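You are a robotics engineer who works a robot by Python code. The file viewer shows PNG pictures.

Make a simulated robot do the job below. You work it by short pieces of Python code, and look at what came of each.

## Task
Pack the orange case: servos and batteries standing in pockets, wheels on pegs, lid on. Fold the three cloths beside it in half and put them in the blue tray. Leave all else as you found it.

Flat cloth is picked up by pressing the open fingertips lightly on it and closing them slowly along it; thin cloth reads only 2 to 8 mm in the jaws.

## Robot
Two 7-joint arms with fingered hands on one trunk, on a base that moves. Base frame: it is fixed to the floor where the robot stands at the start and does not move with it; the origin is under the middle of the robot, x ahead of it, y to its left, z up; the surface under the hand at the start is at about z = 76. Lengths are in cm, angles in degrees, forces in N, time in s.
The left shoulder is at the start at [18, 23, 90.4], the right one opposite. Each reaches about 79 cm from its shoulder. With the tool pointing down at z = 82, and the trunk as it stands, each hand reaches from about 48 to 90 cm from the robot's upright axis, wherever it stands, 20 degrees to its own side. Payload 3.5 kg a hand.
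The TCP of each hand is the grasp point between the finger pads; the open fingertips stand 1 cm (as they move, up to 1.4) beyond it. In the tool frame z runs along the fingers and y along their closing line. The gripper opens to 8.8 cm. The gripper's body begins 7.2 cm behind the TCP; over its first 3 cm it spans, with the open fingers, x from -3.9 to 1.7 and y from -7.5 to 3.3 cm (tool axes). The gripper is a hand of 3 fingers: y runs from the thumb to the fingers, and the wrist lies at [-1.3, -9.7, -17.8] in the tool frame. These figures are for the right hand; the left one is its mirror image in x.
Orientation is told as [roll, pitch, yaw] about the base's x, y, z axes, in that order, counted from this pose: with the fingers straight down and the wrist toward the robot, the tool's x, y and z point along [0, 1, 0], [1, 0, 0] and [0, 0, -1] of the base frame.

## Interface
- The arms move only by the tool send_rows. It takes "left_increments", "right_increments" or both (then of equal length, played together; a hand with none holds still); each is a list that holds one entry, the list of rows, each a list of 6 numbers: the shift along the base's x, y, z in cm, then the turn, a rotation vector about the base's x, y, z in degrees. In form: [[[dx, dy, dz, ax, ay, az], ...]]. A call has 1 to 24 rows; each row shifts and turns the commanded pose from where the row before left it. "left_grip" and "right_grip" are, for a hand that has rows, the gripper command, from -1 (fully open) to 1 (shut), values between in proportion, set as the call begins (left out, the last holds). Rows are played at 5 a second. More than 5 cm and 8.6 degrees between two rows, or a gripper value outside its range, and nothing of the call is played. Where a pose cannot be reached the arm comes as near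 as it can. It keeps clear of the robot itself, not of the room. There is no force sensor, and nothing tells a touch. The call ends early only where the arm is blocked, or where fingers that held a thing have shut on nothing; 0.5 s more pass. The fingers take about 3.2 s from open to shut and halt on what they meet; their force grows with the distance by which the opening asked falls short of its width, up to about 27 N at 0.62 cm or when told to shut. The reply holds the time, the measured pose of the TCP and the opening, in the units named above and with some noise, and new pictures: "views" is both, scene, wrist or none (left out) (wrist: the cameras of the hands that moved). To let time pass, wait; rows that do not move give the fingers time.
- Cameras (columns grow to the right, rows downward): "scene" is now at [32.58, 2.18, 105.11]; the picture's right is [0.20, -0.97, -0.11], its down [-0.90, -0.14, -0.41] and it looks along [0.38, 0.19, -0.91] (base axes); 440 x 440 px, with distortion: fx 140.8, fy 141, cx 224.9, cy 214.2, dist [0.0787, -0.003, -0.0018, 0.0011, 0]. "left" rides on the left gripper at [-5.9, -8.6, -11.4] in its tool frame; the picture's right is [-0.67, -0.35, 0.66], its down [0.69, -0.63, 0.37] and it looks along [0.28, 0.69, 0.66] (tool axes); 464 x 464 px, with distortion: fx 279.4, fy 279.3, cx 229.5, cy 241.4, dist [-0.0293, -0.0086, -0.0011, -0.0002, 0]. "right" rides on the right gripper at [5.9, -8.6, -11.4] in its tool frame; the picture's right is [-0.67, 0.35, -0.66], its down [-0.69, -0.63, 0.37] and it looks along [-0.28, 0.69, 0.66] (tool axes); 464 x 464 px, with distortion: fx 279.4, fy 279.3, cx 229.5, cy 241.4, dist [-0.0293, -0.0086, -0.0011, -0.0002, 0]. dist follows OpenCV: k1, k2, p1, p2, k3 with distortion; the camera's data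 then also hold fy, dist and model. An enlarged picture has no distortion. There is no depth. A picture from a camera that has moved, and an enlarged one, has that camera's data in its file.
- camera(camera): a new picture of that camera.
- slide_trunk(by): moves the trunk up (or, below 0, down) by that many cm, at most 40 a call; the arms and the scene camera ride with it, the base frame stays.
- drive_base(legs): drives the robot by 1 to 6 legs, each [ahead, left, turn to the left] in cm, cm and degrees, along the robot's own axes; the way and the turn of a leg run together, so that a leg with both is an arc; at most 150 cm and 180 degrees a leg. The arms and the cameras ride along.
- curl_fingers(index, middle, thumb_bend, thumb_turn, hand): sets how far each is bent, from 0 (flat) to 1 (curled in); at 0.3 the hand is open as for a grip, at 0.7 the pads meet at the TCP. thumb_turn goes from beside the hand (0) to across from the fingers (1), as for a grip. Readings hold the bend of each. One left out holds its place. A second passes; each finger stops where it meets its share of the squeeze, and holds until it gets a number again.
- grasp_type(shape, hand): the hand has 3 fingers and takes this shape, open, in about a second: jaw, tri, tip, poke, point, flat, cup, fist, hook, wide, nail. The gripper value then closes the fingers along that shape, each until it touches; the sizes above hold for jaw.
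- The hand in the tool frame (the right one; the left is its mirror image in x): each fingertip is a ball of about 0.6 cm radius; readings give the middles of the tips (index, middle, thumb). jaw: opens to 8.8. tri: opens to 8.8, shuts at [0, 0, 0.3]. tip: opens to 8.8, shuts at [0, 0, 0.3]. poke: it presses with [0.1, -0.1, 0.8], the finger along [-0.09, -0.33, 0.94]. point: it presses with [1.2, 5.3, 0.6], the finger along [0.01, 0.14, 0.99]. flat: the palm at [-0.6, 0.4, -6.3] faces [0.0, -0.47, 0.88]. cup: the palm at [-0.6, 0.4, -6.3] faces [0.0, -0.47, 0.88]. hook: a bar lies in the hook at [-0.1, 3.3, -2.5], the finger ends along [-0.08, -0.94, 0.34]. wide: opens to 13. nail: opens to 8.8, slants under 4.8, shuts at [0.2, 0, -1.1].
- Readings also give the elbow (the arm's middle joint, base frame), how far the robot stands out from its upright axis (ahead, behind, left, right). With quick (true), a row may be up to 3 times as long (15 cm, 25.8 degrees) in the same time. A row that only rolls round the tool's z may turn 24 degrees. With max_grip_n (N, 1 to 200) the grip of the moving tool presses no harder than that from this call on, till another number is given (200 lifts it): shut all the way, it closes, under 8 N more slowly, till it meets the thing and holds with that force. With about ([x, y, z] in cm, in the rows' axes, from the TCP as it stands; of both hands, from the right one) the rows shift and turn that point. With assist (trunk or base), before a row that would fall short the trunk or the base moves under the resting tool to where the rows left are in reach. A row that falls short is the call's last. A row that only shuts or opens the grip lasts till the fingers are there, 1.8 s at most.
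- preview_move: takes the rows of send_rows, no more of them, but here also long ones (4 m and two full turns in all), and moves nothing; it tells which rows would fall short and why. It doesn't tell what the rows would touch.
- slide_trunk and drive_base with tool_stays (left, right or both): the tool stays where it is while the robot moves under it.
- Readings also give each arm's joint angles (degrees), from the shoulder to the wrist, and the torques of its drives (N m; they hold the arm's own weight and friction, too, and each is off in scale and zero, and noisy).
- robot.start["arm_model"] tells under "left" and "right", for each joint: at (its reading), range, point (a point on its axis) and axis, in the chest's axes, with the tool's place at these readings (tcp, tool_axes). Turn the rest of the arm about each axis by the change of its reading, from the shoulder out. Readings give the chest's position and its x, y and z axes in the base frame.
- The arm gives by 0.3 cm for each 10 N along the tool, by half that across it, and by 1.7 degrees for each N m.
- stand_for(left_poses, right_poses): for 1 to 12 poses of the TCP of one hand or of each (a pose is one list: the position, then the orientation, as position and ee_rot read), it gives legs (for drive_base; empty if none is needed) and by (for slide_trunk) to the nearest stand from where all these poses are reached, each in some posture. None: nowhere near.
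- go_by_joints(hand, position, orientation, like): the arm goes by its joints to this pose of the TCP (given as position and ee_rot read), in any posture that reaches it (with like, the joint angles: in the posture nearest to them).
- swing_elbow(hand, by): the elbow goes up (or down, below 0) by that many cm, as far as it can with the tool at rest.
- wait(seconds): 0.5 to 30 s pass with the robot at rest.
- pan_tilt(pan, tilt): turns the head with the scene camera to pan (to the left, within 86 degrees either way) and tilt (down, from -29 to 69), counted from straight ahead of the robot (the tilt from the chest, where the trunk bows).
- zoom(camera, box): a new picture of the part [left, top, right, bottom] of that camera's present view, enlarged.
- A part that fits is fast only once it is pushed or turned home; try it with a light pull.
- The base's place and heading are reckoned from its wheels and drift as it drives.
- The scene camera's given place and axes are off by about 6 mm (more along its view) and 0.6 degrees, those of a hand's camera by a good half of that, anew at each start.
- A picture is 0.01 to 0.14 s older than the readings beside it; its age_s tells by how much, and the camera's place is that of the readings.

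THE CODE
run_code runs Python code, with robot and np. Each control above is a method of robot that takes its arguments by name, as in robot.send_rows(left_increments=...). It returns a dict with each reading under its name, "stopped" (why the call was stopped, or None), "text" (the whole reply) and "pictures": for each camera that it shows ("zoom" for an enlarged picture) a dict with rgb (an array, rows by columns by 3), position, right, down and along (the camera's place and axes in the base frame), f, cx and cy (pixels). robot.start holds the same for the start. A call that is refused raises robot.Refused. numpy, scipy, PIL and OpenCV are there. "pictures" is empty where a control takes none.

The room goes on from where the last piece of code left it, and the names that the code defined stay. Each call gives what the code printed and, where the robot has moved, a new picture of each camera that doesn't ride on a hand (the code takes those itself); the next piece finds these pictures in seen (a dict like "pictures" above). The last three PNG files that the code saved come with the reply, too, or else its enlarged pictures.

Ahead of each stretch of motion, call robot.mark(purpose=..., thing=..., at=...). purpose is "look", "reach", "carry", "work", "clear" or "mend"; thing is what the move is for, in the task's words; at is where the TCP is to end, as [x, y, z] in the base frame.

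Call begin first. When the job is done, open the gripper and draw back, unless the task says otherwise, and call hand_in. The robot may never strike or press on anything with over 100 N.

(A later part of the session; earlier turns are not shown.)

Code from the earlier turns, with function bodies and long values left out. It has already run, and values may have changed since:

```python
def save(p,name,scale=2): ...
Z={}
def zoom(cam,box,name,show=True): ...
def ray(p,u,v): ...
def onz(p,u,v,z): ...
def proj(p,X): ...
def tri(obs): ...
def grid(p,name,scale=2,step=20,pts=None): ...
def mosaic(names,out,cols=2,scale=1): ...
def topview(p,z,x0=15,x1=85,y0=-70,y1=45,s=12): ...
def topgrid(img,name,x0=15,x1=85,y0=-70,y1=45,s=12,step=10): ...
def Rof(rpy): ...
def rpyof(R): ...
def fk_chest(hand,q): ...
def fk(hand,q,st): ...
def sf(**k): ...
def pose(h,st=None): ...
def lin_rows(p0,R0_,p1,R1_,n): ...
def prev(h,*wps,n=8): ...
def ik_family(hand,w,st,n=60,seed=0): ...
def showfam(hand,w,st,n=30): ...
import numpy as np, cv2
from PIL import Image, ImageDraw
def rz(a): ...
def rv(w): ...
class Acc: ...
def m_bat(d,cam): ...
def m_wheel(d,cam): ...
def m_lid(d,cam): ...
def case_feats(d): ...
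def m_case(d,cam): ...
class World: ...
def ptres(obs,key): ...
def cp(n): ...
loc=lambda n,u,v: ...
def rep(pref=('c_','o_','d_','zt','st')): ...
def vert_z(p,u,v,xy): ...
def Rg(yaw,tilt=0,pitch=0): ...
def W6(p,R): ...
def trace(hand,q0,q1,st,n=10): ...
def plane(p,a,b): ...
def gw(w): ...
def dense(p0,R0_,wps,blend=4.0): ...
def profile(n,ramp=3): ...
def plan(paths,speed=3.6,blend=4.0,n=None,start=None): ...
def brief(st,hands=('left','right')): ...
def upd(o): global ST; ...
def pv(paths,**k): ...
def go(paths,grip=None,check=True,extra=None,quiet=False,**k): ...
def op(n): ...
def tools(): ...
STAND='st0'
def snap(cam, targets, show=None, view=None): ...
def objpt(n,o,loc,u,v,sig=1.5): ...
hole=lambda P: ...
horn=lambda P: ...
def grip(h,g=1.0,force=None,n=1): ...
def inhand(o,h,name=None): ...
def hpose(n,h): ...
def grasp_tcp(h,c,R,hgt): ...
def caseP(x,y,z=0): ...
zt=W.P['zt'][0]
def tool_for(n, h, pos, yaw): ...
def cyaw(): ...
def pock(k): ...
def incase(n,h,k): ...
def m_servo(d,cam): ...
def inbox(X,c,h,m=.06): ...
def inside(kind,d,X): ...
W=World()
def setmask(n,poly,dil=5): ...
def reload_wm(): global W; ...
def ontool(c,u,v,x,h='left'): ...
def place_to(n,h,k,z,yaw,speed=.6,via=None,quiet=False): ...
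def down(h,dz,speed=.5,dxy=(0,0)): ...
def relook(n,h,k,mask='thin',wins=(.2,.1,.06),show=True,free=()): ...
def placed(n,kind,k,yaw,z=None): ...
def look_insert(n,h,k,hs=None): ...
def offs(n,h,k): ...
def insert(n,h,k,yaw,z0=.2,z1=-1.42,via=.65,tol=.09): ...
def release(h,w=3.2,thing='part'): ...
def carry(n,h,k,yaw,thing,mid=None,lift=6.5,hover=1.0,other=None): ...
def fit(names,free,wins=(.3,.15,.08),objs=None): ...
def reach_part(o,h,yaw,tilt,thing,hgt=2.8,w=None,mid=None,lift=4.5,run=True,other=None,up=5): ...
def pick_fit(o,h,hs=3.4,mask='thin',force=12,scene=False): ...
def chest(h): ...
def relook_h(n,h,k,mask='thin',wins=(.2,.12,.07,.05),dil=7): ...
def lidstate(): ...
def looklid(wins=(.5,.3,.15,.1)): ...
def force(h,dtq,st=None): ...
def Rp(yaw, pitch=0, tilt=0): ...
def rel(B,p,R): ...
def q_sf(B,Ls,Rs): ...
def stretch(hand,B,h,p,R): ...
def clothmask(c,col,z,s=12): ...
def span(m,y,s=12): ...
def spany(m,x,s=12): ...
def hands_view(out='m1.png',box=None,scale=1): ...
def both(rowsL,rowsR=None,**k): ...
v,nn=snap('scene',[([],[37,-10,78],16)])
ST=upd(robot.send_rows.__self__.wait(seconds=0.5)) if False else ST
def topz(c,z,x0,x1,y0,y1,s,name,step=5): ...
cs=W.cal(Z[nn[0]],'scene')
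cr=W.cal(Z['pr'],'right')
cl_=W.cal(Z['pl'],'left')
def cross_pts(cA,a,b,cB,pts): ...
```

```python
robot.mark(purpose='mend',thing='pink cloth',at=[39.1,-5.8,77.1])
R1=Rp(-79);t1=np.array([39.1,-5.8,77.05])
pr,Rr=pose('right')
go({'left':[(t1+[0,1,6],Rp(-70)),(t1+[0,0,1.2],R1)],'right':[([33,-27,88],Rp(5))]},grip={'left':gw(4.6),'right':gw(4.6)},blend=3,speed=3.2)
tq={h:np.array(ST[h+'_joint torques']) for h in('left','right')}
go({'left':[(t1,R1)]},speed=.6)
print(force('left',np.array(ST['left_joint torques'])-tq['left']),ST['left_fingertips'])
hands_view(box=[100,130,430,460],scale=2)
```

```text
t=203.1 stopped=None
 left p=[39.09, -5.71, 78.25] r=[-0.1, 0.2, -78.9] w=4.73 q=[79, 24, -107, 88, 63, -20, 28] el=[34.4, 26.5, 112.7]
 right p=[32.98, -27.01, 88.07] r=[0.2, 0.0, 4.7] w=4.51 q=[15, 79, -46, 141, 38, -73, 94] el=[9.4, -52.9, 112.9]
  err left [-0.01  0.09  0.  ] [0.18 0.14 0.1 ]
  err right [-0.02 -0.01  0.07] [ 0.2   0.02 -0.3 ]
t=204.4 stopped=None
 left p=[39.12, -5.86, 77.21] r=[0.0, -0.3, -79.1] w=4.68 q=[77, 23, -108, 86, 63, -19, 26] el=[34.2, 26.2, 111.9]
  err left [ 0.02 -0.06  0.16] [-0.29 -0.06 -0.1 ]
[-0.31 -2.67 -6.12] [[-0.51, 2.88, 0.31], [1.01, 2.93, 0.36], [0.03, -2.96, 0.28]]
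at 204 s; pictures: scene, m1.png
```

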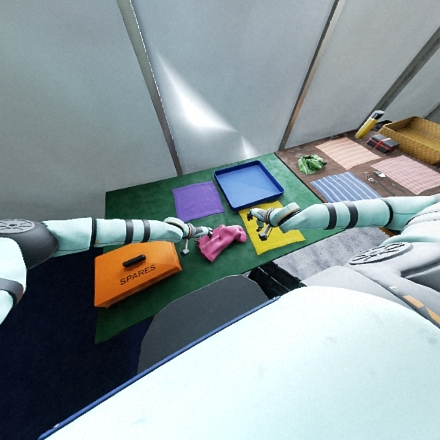

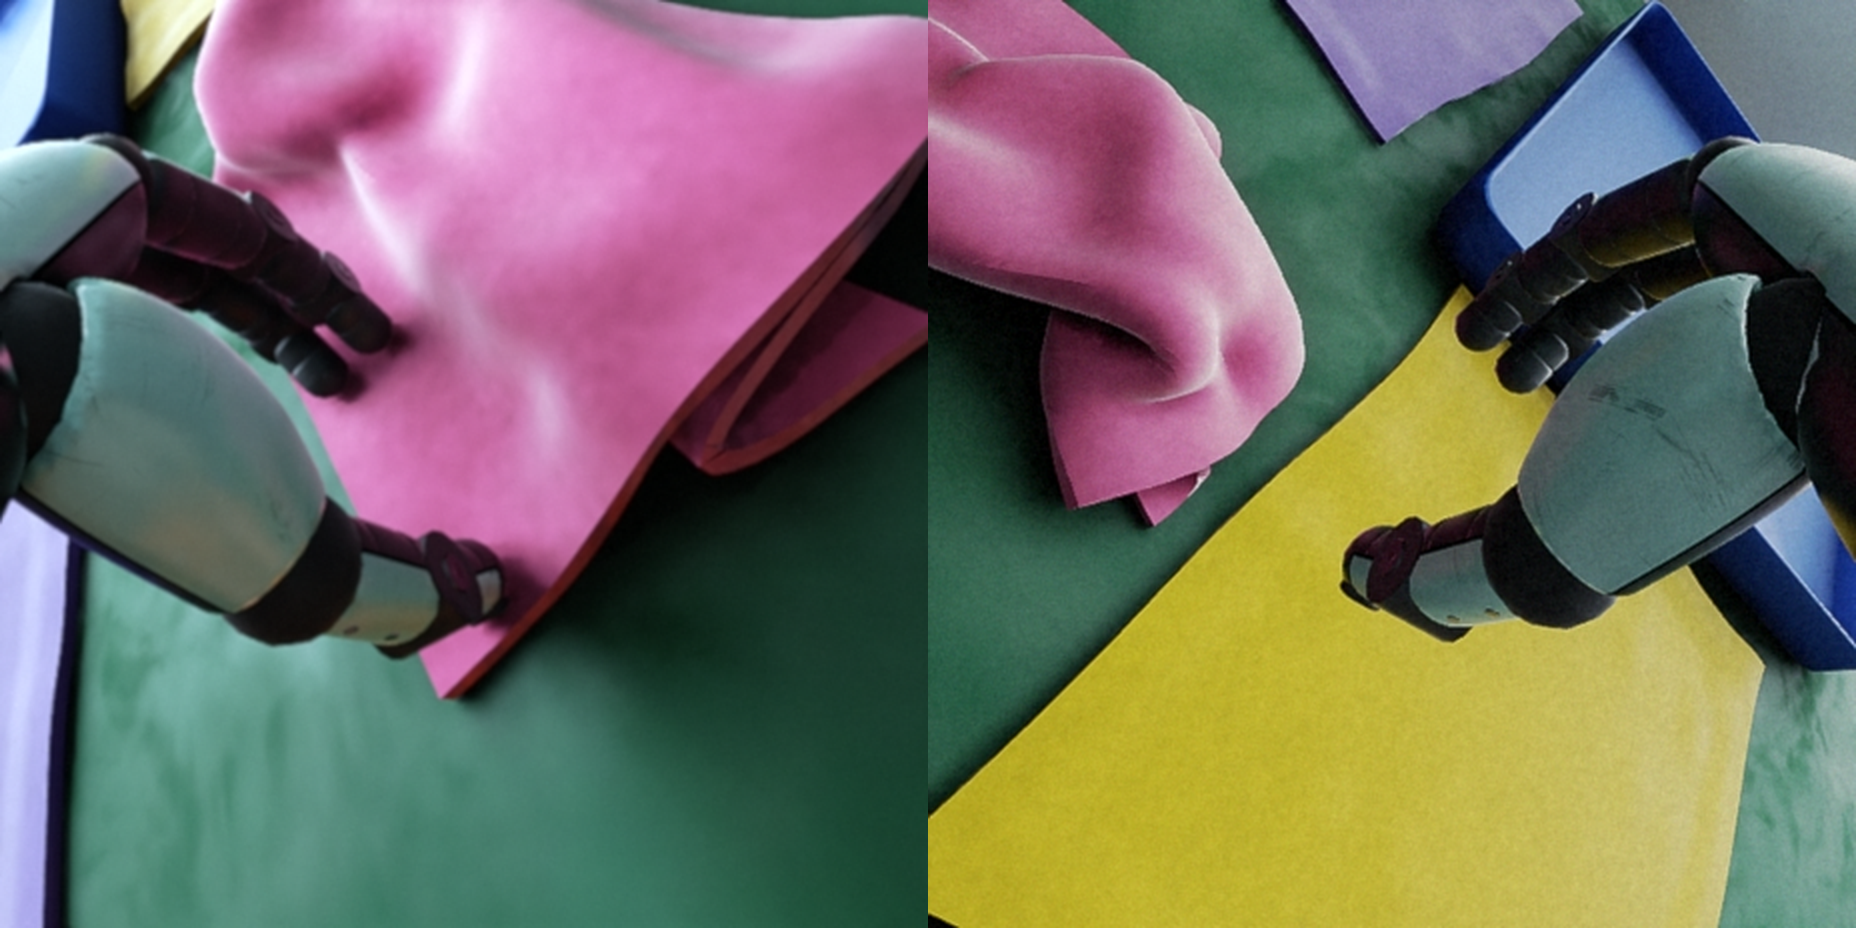

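```python
import inspect
print({k:(v if not isinstance(v,(dict,)) else '...') for k,v in ST.items() if k not in ('pictures','text')})
hands_view()
```

```text
{'stopped': None, 'time': 204.4, 'left_position': [39.12, -5.86, 77.21], 'left_ee_rot': [0.0, -0.3, -79.1], 'left_grip_width': 4.68, 'left_shape': 'jaw', 'left_bend': [0.49, 0.49, 0.48, 1.0], 'left_fingertips': [[-0.51, 2.88, 0.31], [1.01, 2.93, 0.36], [0.03, -2.96, 0.28]], 'left_joint angles': [77.4, 23.1, -108.0, 85.9, 62.7, -18.8, 26.3], 'left_joint torques': [11.82, 1.5, 3.72, 1.06, 0.17, -0.07, 0.04], 'left_elbow': [34.2, 26.2, 111.9], 'right_position': [32.94, -27.07, 88.04], 'right_ee_rot': [0.2, 0.1, 5.2], 'right_grip_width': 4.51, 'right_shape': 'jaw', 'right_bend': [0.49, 0.49, 0.5, 1.0], 'right_fingertips': [[0.52, 2.91, 0.26], [-0.84, 2.92, 0.39], [0.08, -2.94, 0.24]], 'right_joint angles': [14.7, 79.6, -45.7, 141.2, 38.3, -72.0, 93.1], 'right_joint torques': [4.33, 7.12, 4.51, 2.25, -0.32, 0.05, -0.04], 'right_elbow': [9.4, -53.0, 113.1], "left joints allow a turn about the tool's z of": [0.0, -110.0], 'trunk travel left (down, up)': [-27.9, 17.6], 'robot x, y, heading': [-0.37, 0.04, -0.0], 'stands out': [44.0, 23.0, 33.0, 60.0], 'chest position': [-0.25, -0.13, 121.37], 'chest axes': [[0.9963, 0.0001, -0.0854], [0.0, 1.0, 0.0011], [0.0854, -0.0011, 0.9963]], 'head pan, tilt': [-22.1, 52.1]}
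at 204 s; pictures: m1.png
```

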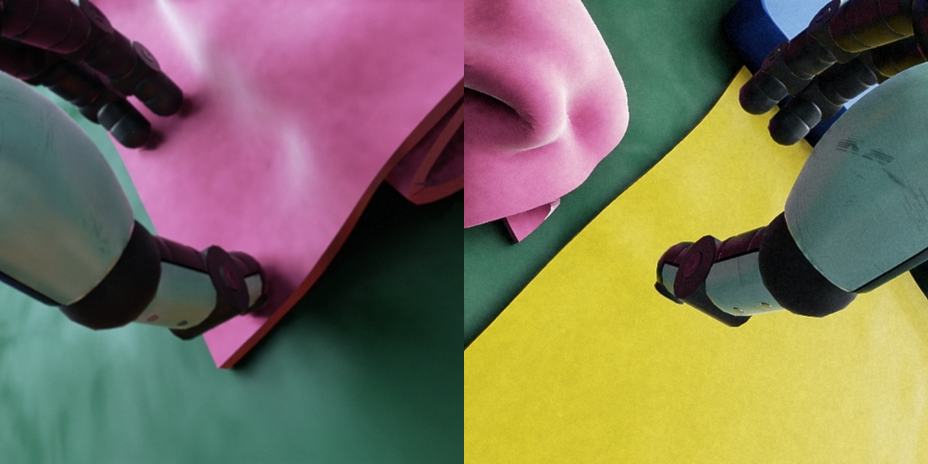

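```python
p=robot.camera(camera='scene')['pictures']['scene']
c=W.cal(p,'scene',None,STAND)
zoom('scene',[110,130,330,350],'sc',False)
save(Z['sc']['rgb'],'a.png') if False else None
mosaic(['sc'],'a.png',1,2)
hands_view(out='m1.png',box=[0,0,459,459],scale=1.4) if False else None
```

```text
at 204 s; pictures: a.png
```

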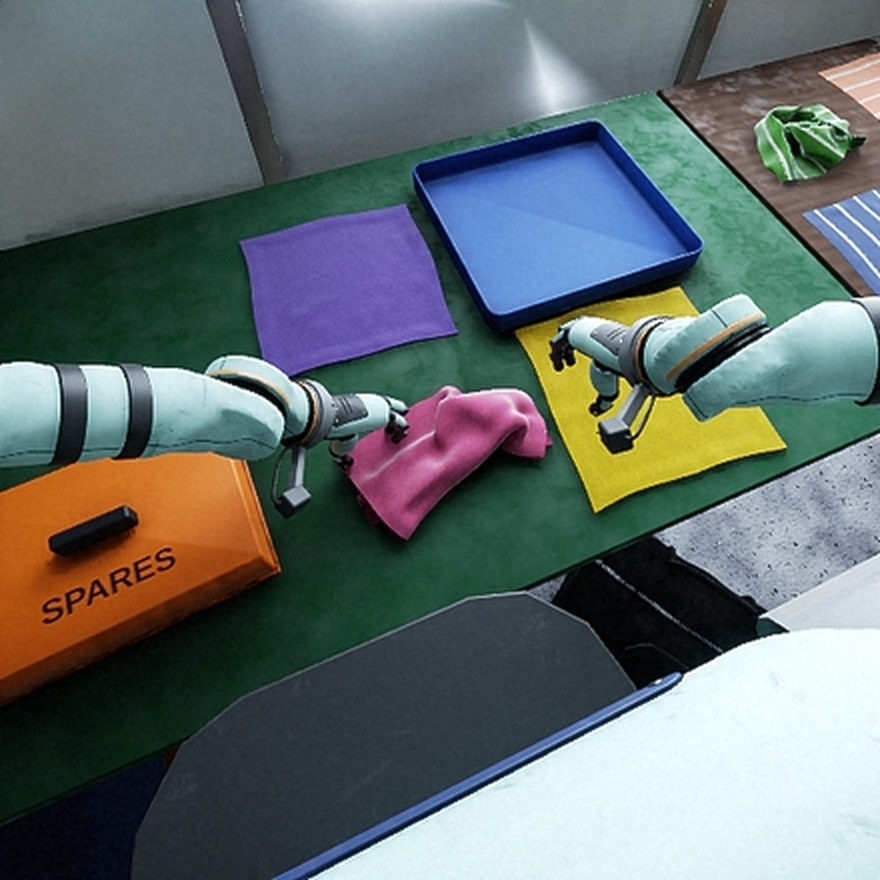

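```python
robot.mark(purpose='mend',thing='pink cloth',at=[39.1,-5.9,77.2])
t0=np.array(ST['left_joint torques'])
o=grip('left',1.0,force=6,n=1)
print(o['left_bend'],force('left',np.array(o['left_joint torques'])-t0))
hands_view()
```

```text
t=206.7 stopped=None
 left p=[39.09, -5.9, 77.18] r=[0.0, -0.3, -79.2] w=2.74 q=[77, 23, -108, 86, 63, -19, 26] el=[34.2, 26.1, 111.9] [[-0.52, 0.9, 0.19], [0.91, 2.06, 0.25], [0.04, -2.21, 0.19]]
[0.69, 0.57, 0.55, 1.0] [ 2.07 -0.32 -1.46]
at 207 s; pictures: scene, m1.png
```

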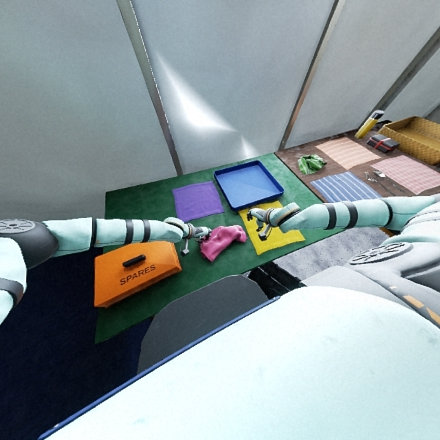

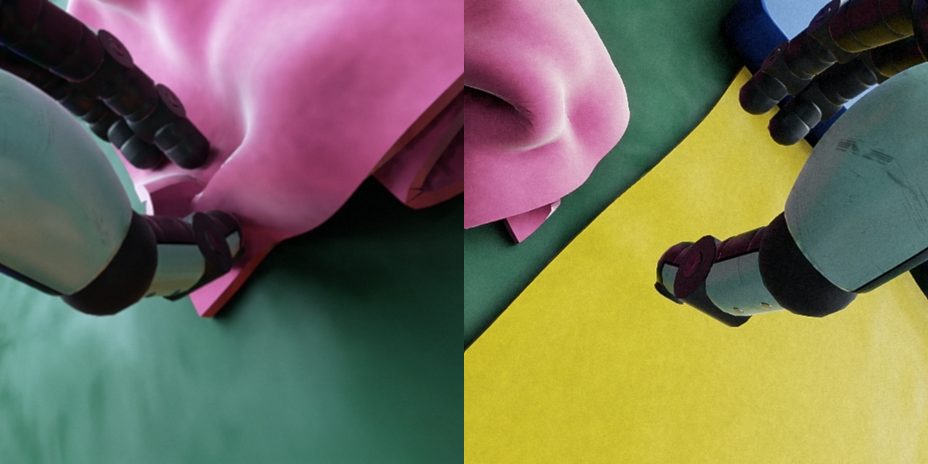

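```python
o=upd(robot.send_rows(left_increments=[[[0]*6]*5]))
print(brief(o,['left']),o['left_fingertips'],o['left_bend'],force('left',np.array(o['left_joint torques'])-t0))
def lv(h='left',box=None,out='m1.png',scale=2):
    b=box or [170,220,350,400]
    if h=='right': b=[459-b[2],b[1],459-b[0],b[3]]
    zoom(h,b,'hv_'+h,False);mosaic(['hv_'+h],out,1,scale)
lv()
```

```text
t=208.4 stopped=None
 left p=[39.12, -5.95, 77.24] r=[0.0, -0.3, -79.2] w=1.2 q=[78, 23, -108, 86, 63, -19, 26] el=[34.2, 26.1, 112.0] [[-0.57, 0.44, 0.29], [0.9, 1.2, 0.17], [-0.03, -1.6, 0.19]] [0.71, 0.66, 0.61, 1.0] [-0.76  4.51  1.95]
at 208 s; pictures: scene, m1.png
```

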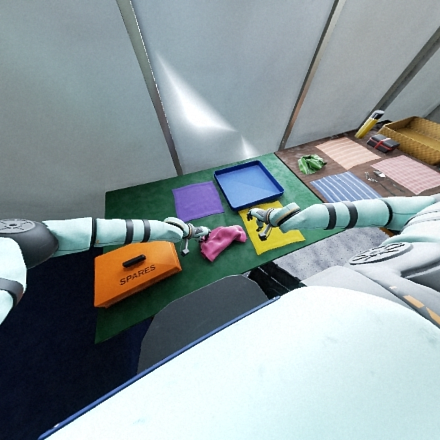

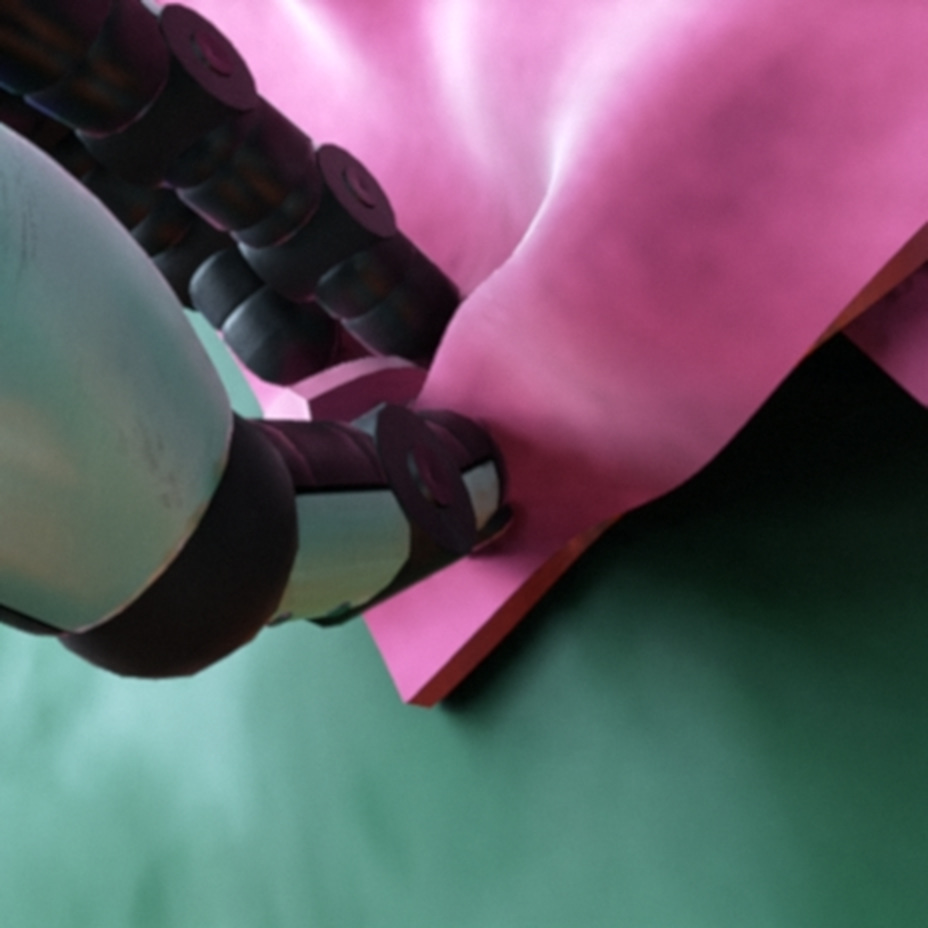

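```python
o=upd(robot.send_rows(left_increments=[[[0]*6]*4]))
print(brief(o,['left']),o['left_fingertips'],o['left_bend'],force('left',np.array(o['left_joint torques'])-t0))
lv()
```

```text
t=209.4 stopped=None
 left p=[39.11, -5.94, 77.28] r=[0.0, -0.3, -79.2] w=0.77 q=[78, 23, -108, 86, 63, -19, 26] el=[34.2, 26.1, 112.0] [[-0.61, 0.3, 0.42], [0.9, 0.88, 0.34], [-0.02, -1.42, 0.15]] [0.7, 0.68, 0.63, 1.0] [ 1.21  2.06 -2.04]
at 210 s; pictures: scene, m1.png
```

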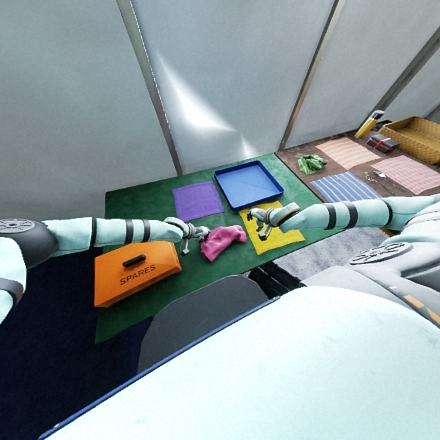

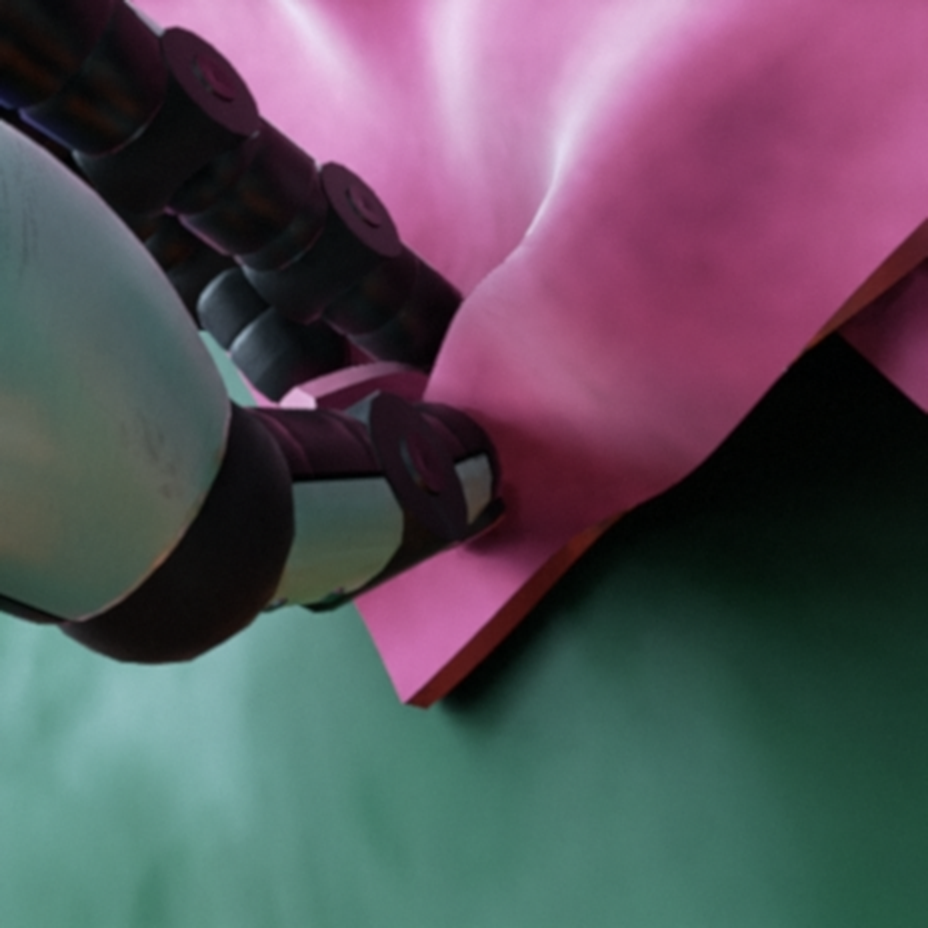

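```python
robot.mark(purpose='mend',thing='pink cloth',at=[40,-5.5,81.2])
o=upd(robot.send_rows(left_increments=[[[0,0,.4,0,0,0],[0.1,0,.6,0,0,0],[0.2,0.1,.8,0,0,0],[0.2,0.1,.8,0,0,0],[0.2,0.1,.8,0,0,0],[0.2,0.1,.8,0,0,0]]]))
print(brief(o,['left']),o['left_fingertips'],o['left_bend'])
lv()
```

```text
t=211.1 stopped=None
 left p=[40.04, -5.45, 81.22] r=[0.0, -0.2, -79.1] w=0.7 q=[84, 26, -109, 91, 67, -19, 27] el=[35.2, 26.61, 115.9] [[-0.48, 0.16, 0.43], [0.9, 0.81, 0.18], [-0.02, -1.42, 0.15]] [0.7, 0.7, 0.63, 1.0]
at 211 s; pictures: scene, m1.png
```

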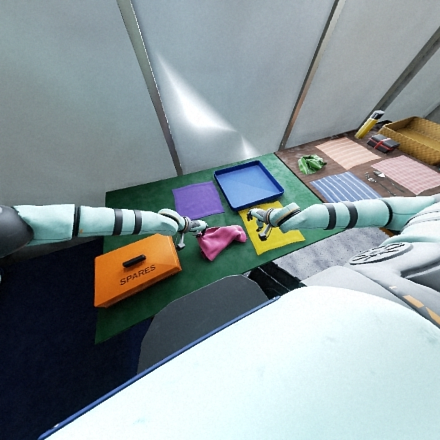

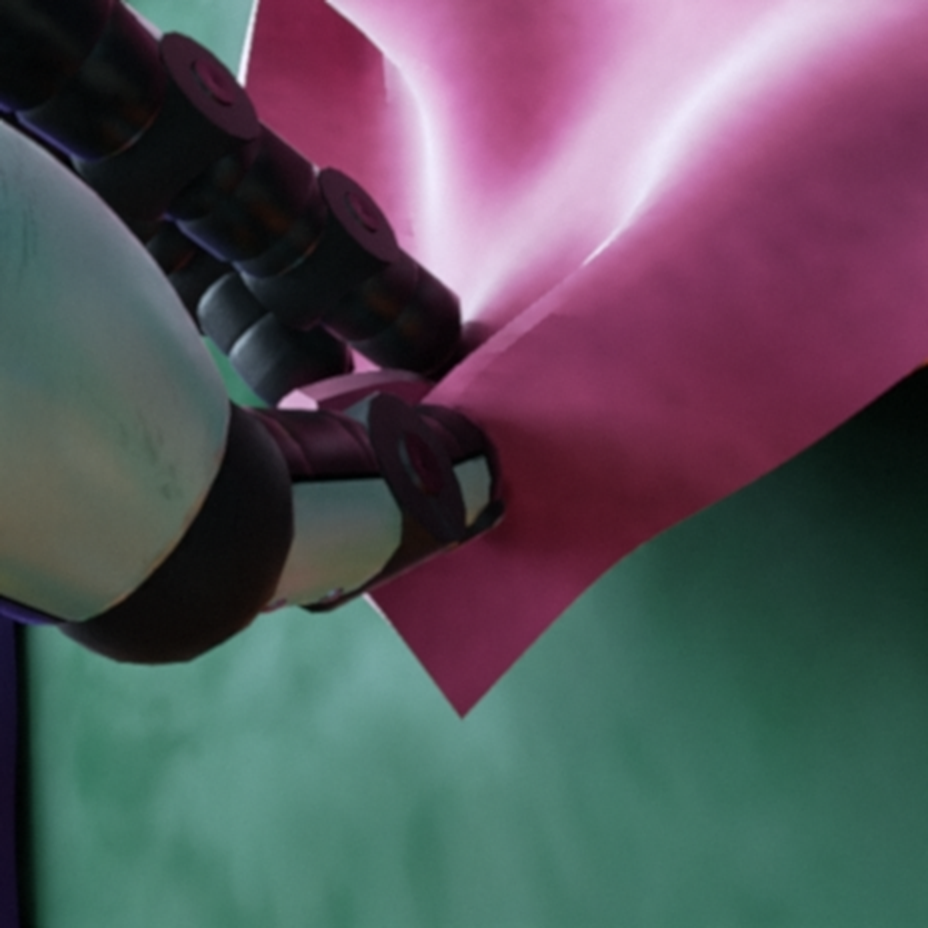

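```python
robot.mark(purpose='mend',thing='pink cloth',at=[45.5,-2.5,86])
p,R=pose('left')
o=go({'left':[([45.5,-2.5,86],R)]},speed=1.3)
print(o['left_fingertips'])
zoom('scene',[170,190,280,300],'sc',False);mosaic(['sc'],'a.png',1,2)
zoom('left',[0,0,459,459],'l',False);zoom('right',[0,0,459,459],'r',False);mosaic(['l','r'],'m1.png',2,1)
```

```text
t=213.3 stopped=None
 left p=[45.47, -2.47, 86.0] r=[-0.1, -0.2, -79.2] w=0.7 q=[89, 32, -108, 88, 107, -20, -11] el=[35.3, 28.8, 119.7]
  err left [-0.03  0.03  0.  ] [-0.02  0.1  -0.1 ]
[[-0.55, 0.23, 0.31], [0.9, 0.81, 0.18], [-0.02, -1.42, 0.15]]
at 214 s; pictures: scene, a.png, m1.png
```

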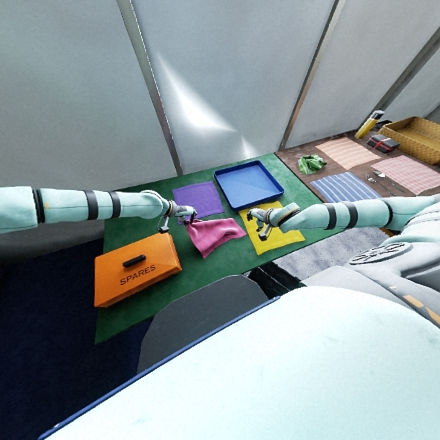

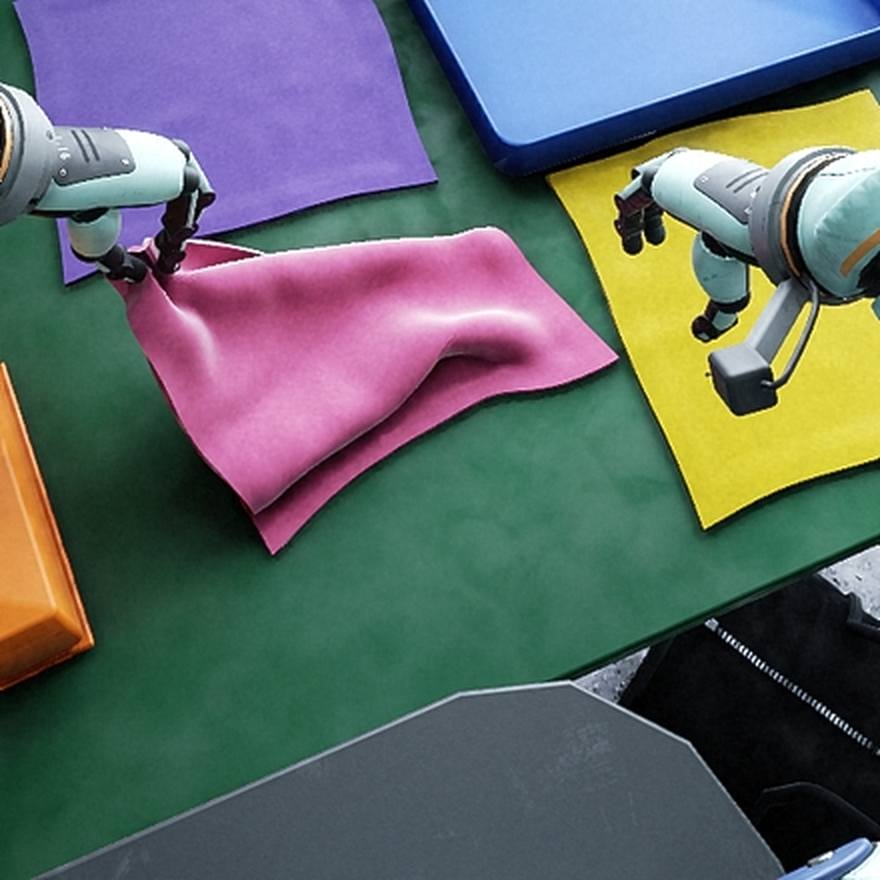

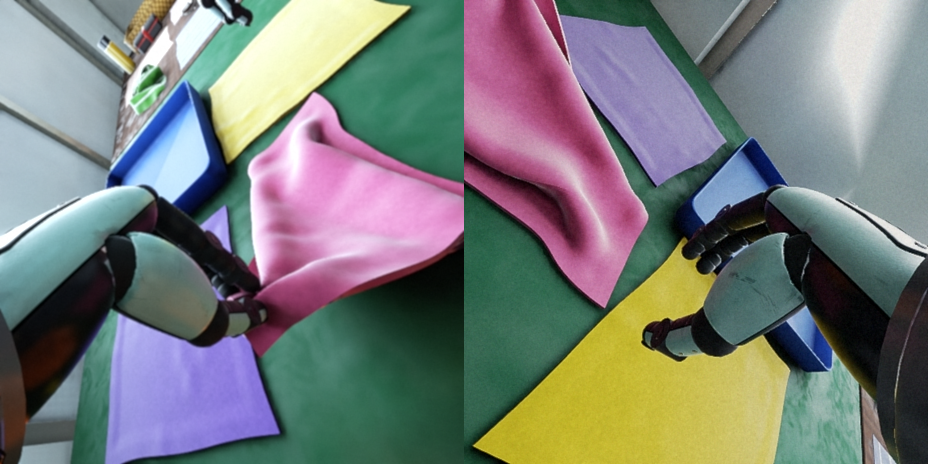

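```python
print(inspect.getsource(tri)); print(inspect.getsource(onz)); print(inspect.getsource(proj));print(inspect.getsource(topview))
zoom('right',[0,100,230,330],'r',False);zoom('left',[229,70,459,300],'l',False);mosaic(['l'],'m1.png',1,2);mosaic(['r'],'m2.png',1,2)
cs=W.cal(Z['sc'],'scene',None,STAND)
for nm,uv in dict(NL=(275,552),NR=(619,358),kink=(497,228)).items(): print(nm,onz(cs,np.array(uv)/2-.25,76.4))
topz(cs,76.4,18,58,-34,10,20,'a.png')
```

```text
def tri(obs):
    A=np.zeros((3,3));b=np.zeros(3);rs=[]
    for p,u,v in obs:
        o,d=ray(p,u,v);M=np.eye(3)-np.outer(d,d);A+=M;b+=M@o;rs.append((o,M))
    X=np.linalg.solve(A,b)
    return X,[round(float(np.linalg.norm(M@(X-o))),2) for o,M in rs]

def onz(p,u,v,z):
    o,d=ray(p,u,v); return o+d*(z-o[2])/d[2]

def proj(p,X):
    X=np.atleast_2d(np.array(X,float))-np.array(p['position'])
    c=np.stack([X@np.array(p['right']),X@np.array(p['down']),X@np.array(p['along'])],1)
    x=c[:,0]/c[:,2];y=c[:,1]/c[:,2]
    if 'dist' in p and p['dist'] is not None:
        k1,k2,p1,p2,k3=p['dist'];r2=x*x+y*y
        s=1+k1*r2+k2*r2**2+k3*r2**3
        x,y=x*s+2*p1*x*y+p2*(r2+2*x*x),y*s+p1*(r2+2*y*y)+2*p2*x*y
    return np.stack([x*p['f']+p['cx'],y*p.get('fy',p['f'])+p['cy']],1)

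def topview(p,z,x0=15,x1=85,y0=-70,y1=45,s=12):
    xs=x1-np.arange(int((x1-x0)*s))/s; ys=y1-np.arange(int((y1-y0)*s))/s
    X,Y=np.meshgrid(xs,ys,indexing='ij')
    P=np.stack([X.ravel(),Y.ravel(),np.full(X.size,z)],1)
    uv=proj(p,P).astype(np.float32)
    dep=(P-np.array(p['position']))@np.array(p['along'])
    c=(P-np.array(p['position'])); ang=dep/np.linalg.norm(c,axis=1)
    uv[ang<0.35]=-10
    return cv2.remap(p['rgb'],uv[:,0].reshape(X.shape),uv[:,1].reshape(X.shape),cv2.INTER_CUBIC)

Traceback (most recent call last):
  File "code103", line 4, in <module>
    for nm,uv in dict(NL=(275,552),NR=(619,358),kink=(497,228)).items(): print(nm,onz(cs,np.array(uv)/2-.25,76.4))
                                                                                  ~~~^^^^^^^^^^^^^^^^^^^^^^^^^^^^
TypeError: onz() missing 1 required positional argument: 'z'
at 214 s; pictures: m1.png, m2.png
```

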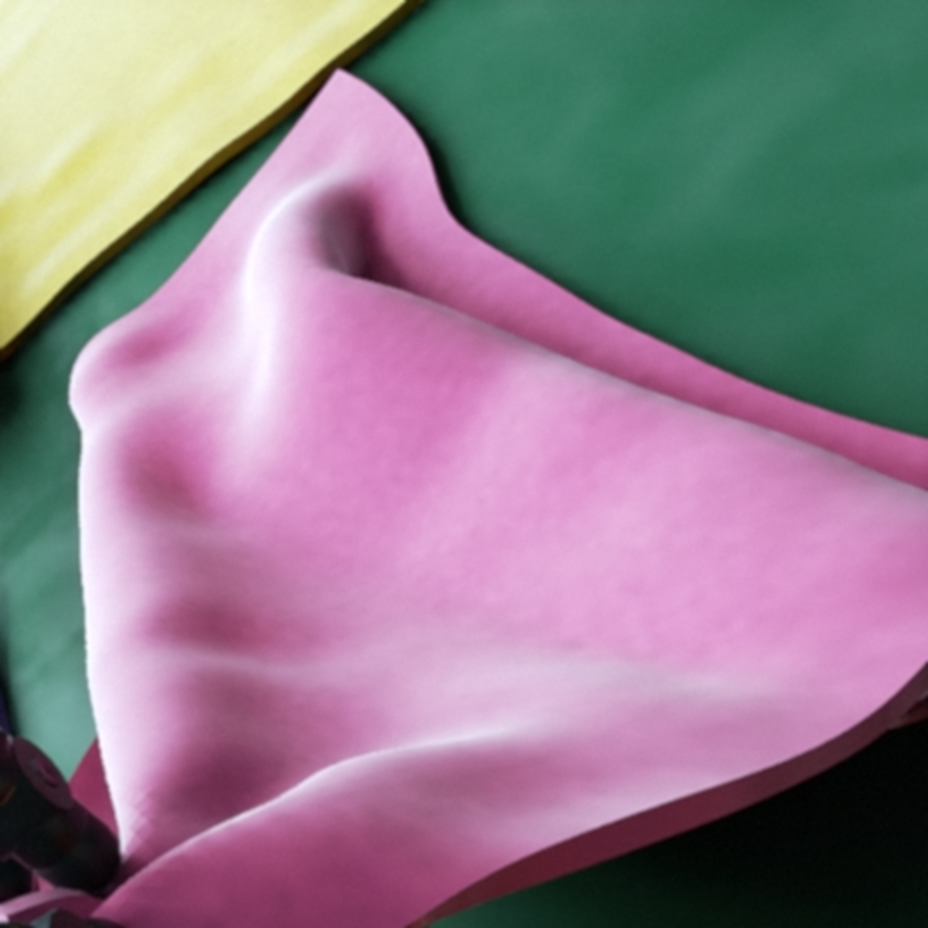

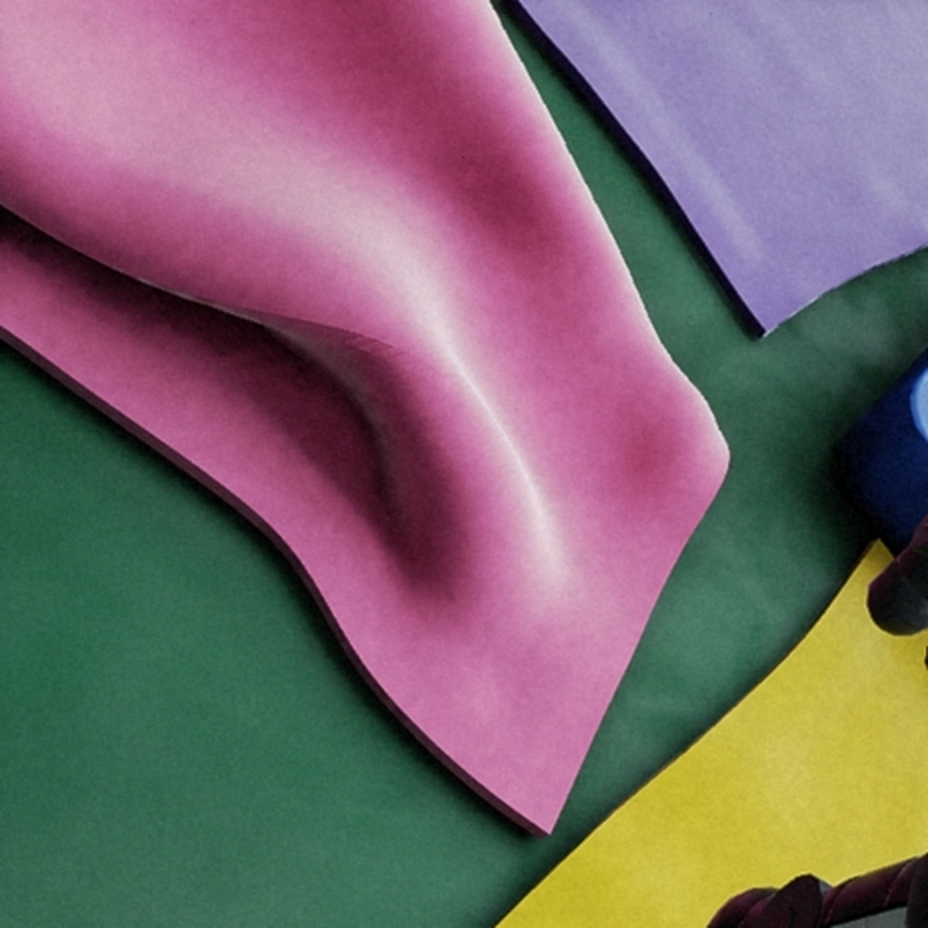

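```python
cs=W.cal(Z['sc'],'scene',None,STAND);cl=W.cal(Z['l'],'left',None,STAND);cr=W.cal(Z['r'],'right',None,STAND)
h2=lambda u,v:(u/2-.25,v/2-.25)
print('NL',onz(cs,*h2(275,552),76.2))
print('NR',tri([(cs,*h2(619,358)),(cl,*h2(338,69)),(cr,*h2(551,830))]))
print('kink',tri([(cs,*h2(497,228)),(cl,*h2(80,355)),(cr,*h2(728,460))]))
print('left pleat',onz(cs,*h2(254,514),79))
topz(cs,76.4,18,58,-34,10,20,'a.png')
```

```text
NL [30.9  -3.46 76.2 ]
NR (array([ 34.19, -26.5 ,  76.72]), [0.03, 0.01, 0.02])
kink (array([ 44.65, -23.16,  77.66]), [0.29, 0.15, 0.17])
left pleat [32.39 -3.04 79.  ]
at 214 s; pictures: a.png
```

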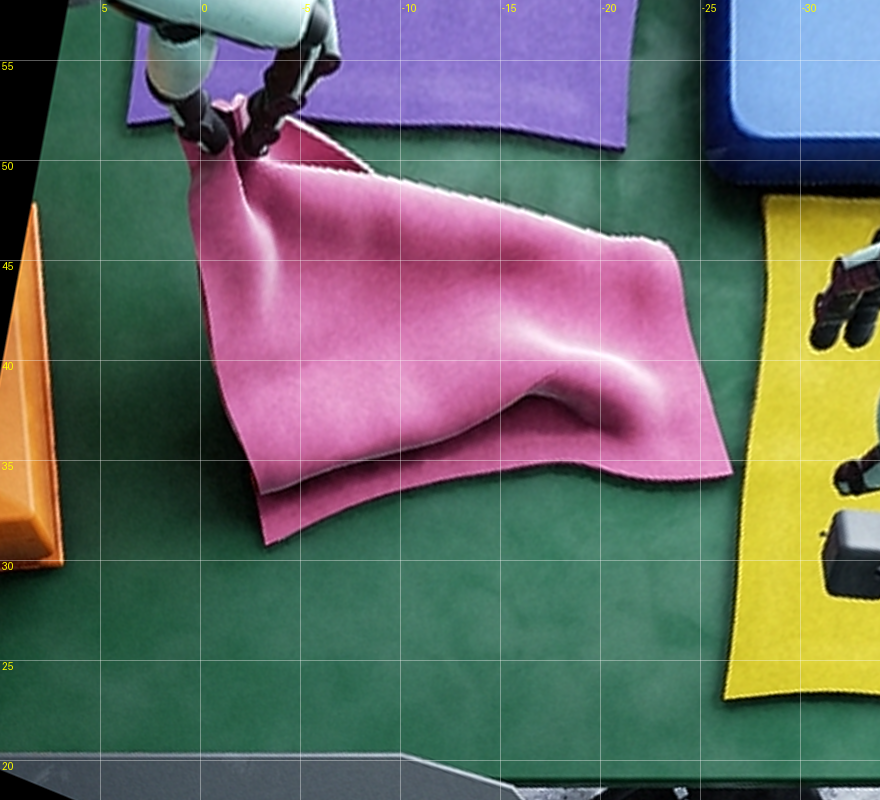

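```python
pL,RL=pose('left');pR,RR=pose('right')
def tryp(paths,**k):
    n,t=pv(paths,**k);print(n,t[:600]);print()
# whole sequence from the present pose
tryp({'right':[([33,-12,86],Rp(80)),([33,-7,80],Rp(105)),([33,-7,77.2],Rp(105)),([30,-10,90],Rp(95)),([27,-22,98],Rp(90)),([26,-16,90],Rp(90)),([26,0.5,77.5],Rp(90))]},speed=12)
tryp({'left':[([51,-2,86],RL),([50,-8,92],Rp(-85)),([48,-22,98],Rp(-90)),([47.5,-16,90],Rp(-90)),([47.5,0.5,77.5],Rp(-90))]},speed=12)
```

```text
13 every row is in reach

8 every row is in reach
at 214 s; pictures: scene
```

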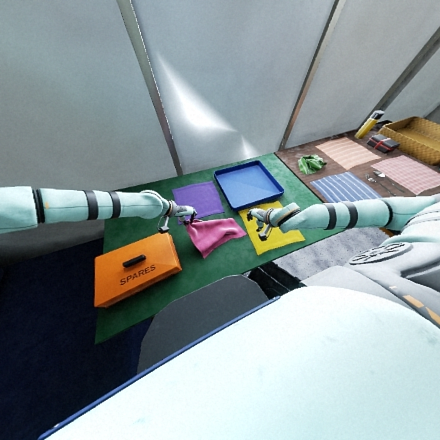

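```python
robot.mark(purpose='mend',thing='pink cloth',at=[32.5,-8,84])
o=go({'left':[([51,-2,86],RL)],'right':[([32.5,-12,87],Rp(82)),([32.5,-8,84],Rp(100))]},speed=4.2,extra={'max_grip_n':6})
print(o['left_fingertips'])
zoom('scene',[170,190,280,300],'sc',False);mosaic(['sc'],'a.png',1,2)
zoom('right',[0,129,330,459],'r',False);mosaic(['r'],'m1.png',1,2)
```

```text
t=217.2 stopped=None
 left p=[50.95, -1.96, 86.01] r=[-0.1, -0.2, -79.2] w=0.7 q=[82, 30, -95, 73, 121, -34, -27] el=[34.8, 28.7, 115.7]
 right p=[32.5, -7.95, 84.01] r=[-0.1, -0.5, 99.9] w=4.51 q=[54, 54, -78, 115, 95, -49, -24] el=[25.7, -43.0, 109.7]
  err left [-0.05  0.04  0.01] [0. 0. 0.]
  err right [0.   0.05 0.01] [ 0.51 -0.01 -0.1 ]
[[-0.55, 0.23, 0.31], [0.9, 0.81, 0.18], [-0.02, -1.42, 0.15]]
at 217 s; pictures: scene, a.png, m1.png
```

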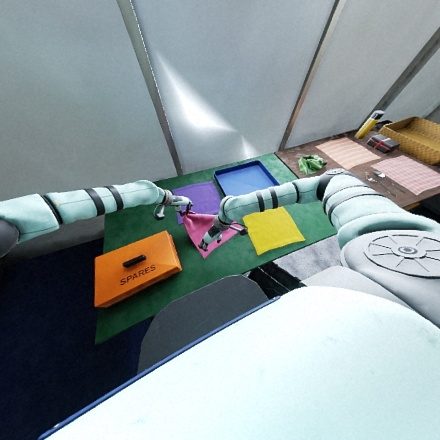

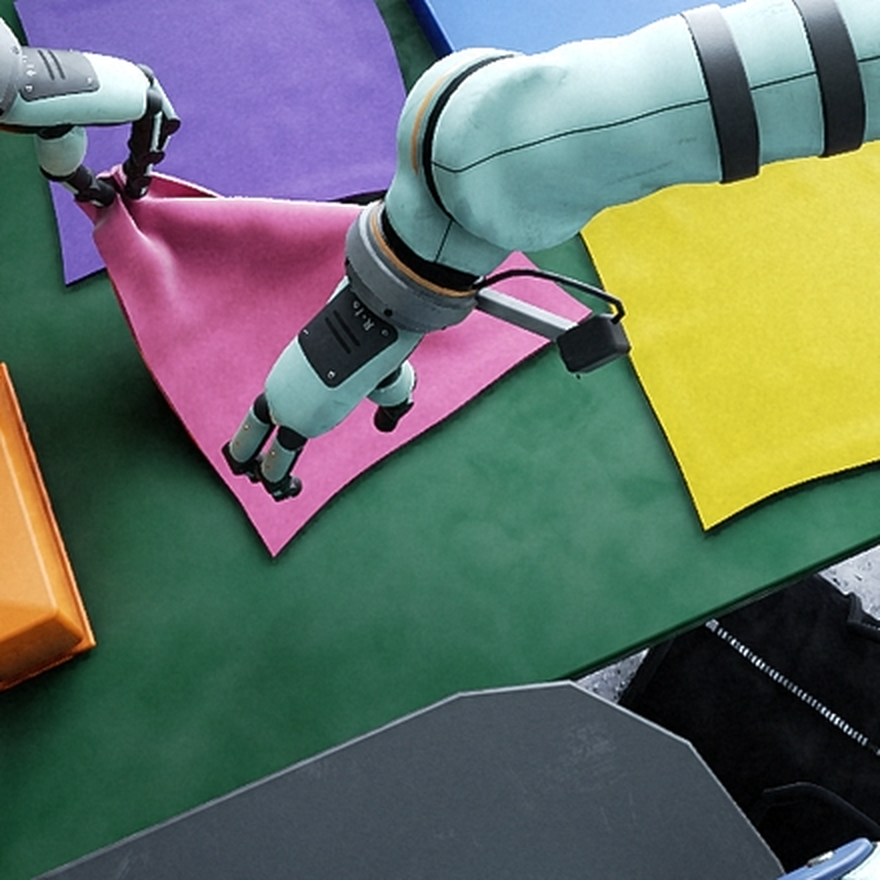

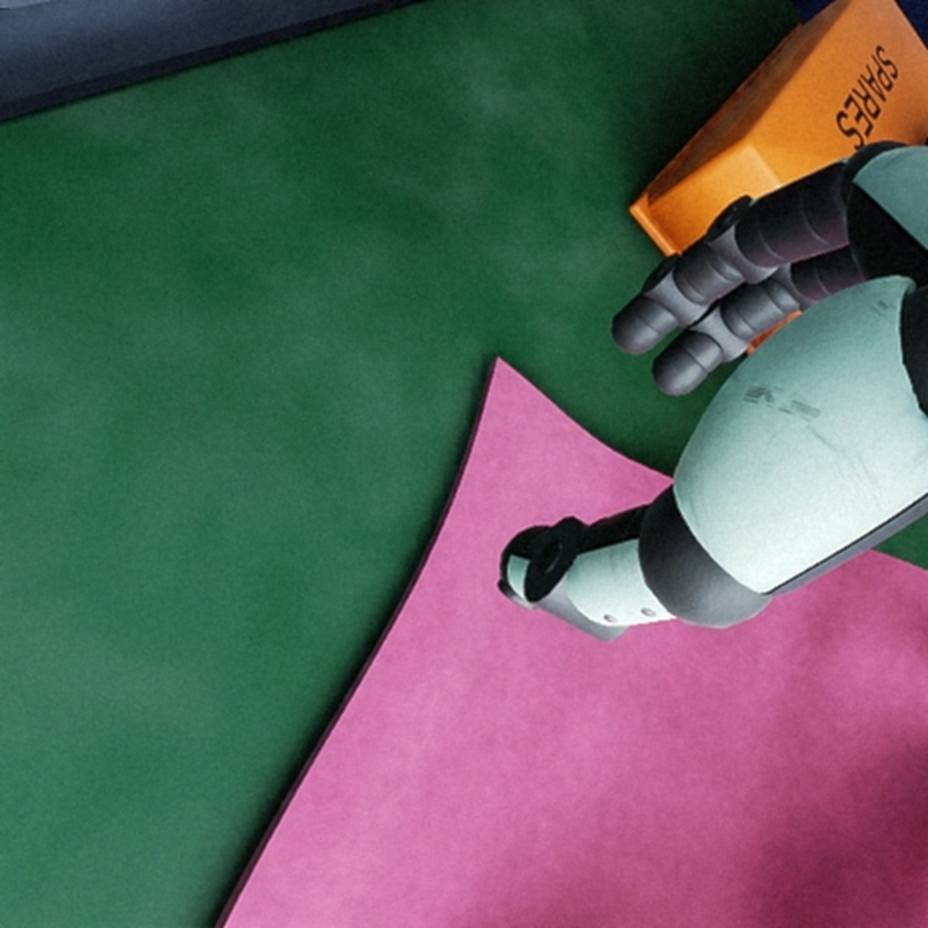

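```python
cs=W.cal(Z['sc'],'scene',None,STAND);cr=W.cal(Z['r'],'right',None,STAND)
print('NL',tri([(cs,*h2(275,555)),(cr,*h2(498,357))]))
for uv in [(498,357),(470,455),(445,520),(400,610),(330,735),(228,925),(560,412),(610,450),(672,478)]: print(uv,onz(cr,*h2(*uv),76.45))
topz(cr,76.45,26,42,-16,0,50,'a.png',step=2)
```

```text
NL (array([30.65, -3.38, 76.47]), [0.05, 0.05])
(498, 357) [30.6  -3.38 76.45]
(470, 455) [32.14 -6.33 76.45]
(445, 520) [32.89 -8.16 76.45]
(400, 610) [ 33.59 -10.55  76.45]
(330, 735) [ 34.26 -13.38  76.45]
(228, 925) [ 35.11 -16.64  76.45]
(560, 412) [33.27 -2.87 76.45]
(610, 450) [35.42 -2.27 76.45]
(672, 478) [37.9  -0.9  76.45]
at 217 s; pictures: a.png
```

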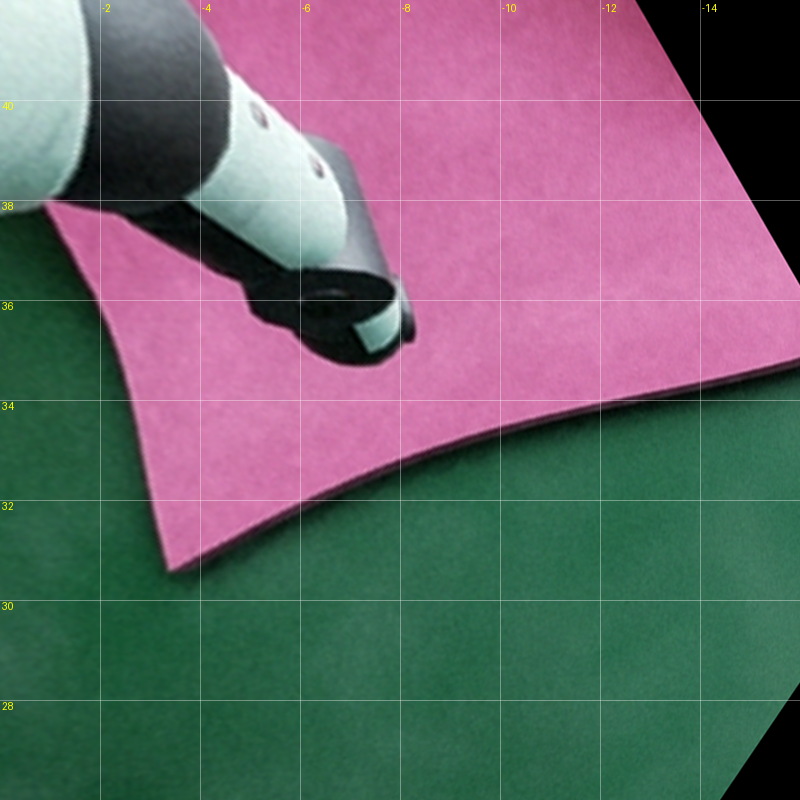

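```python
robot.mark(purpose='mend',thing='pink cloth',at=[33.5,-6.75,77.0])
o=go({'right':[([33.5,-6.75,79],Rp(110)),([33.5,-6.75,77.0],Rp(110))]},speed=2.0,blend=1.5)
t1=np.array(o['right_joint torques'])
o=upd(robot.send_rows(right_increments=[[[0]*6]*14],right_grip=1,max_grip_n=6))
print(brief(o,['right']),o['right_fingertips'],o['right_bend'])
lv('right')
```

```text
t=218.8 stopped=None
 right p=[33.49, -6.71, 77.26] r=[-0.3, 0.2, 109.7] w=4.54 q=[51, 43, -79, 98, 103, -52, -45] el=[26.3, -39.2, 105.6]
  err right [-0.01  0.04  0.26] [-0.09 -0.35 -0.3 ]
t=223.3 stopped=None
 right p=[33.5, -6.63, 77.25] r=[-0.4, 0.2, 109.7] w=1.1 q=[51, 43, -79, 98, 103, -52, -44] el=[26.3, -39.2, 105.5] [[0.5, 0.57, 0.26], [-0.82, 1.37, 0.31], [0.0, -1.32, 0.19]] [0.7, 0.64, 0.63, 1.0]
at 224 s; pictures: scene, m1.png
```

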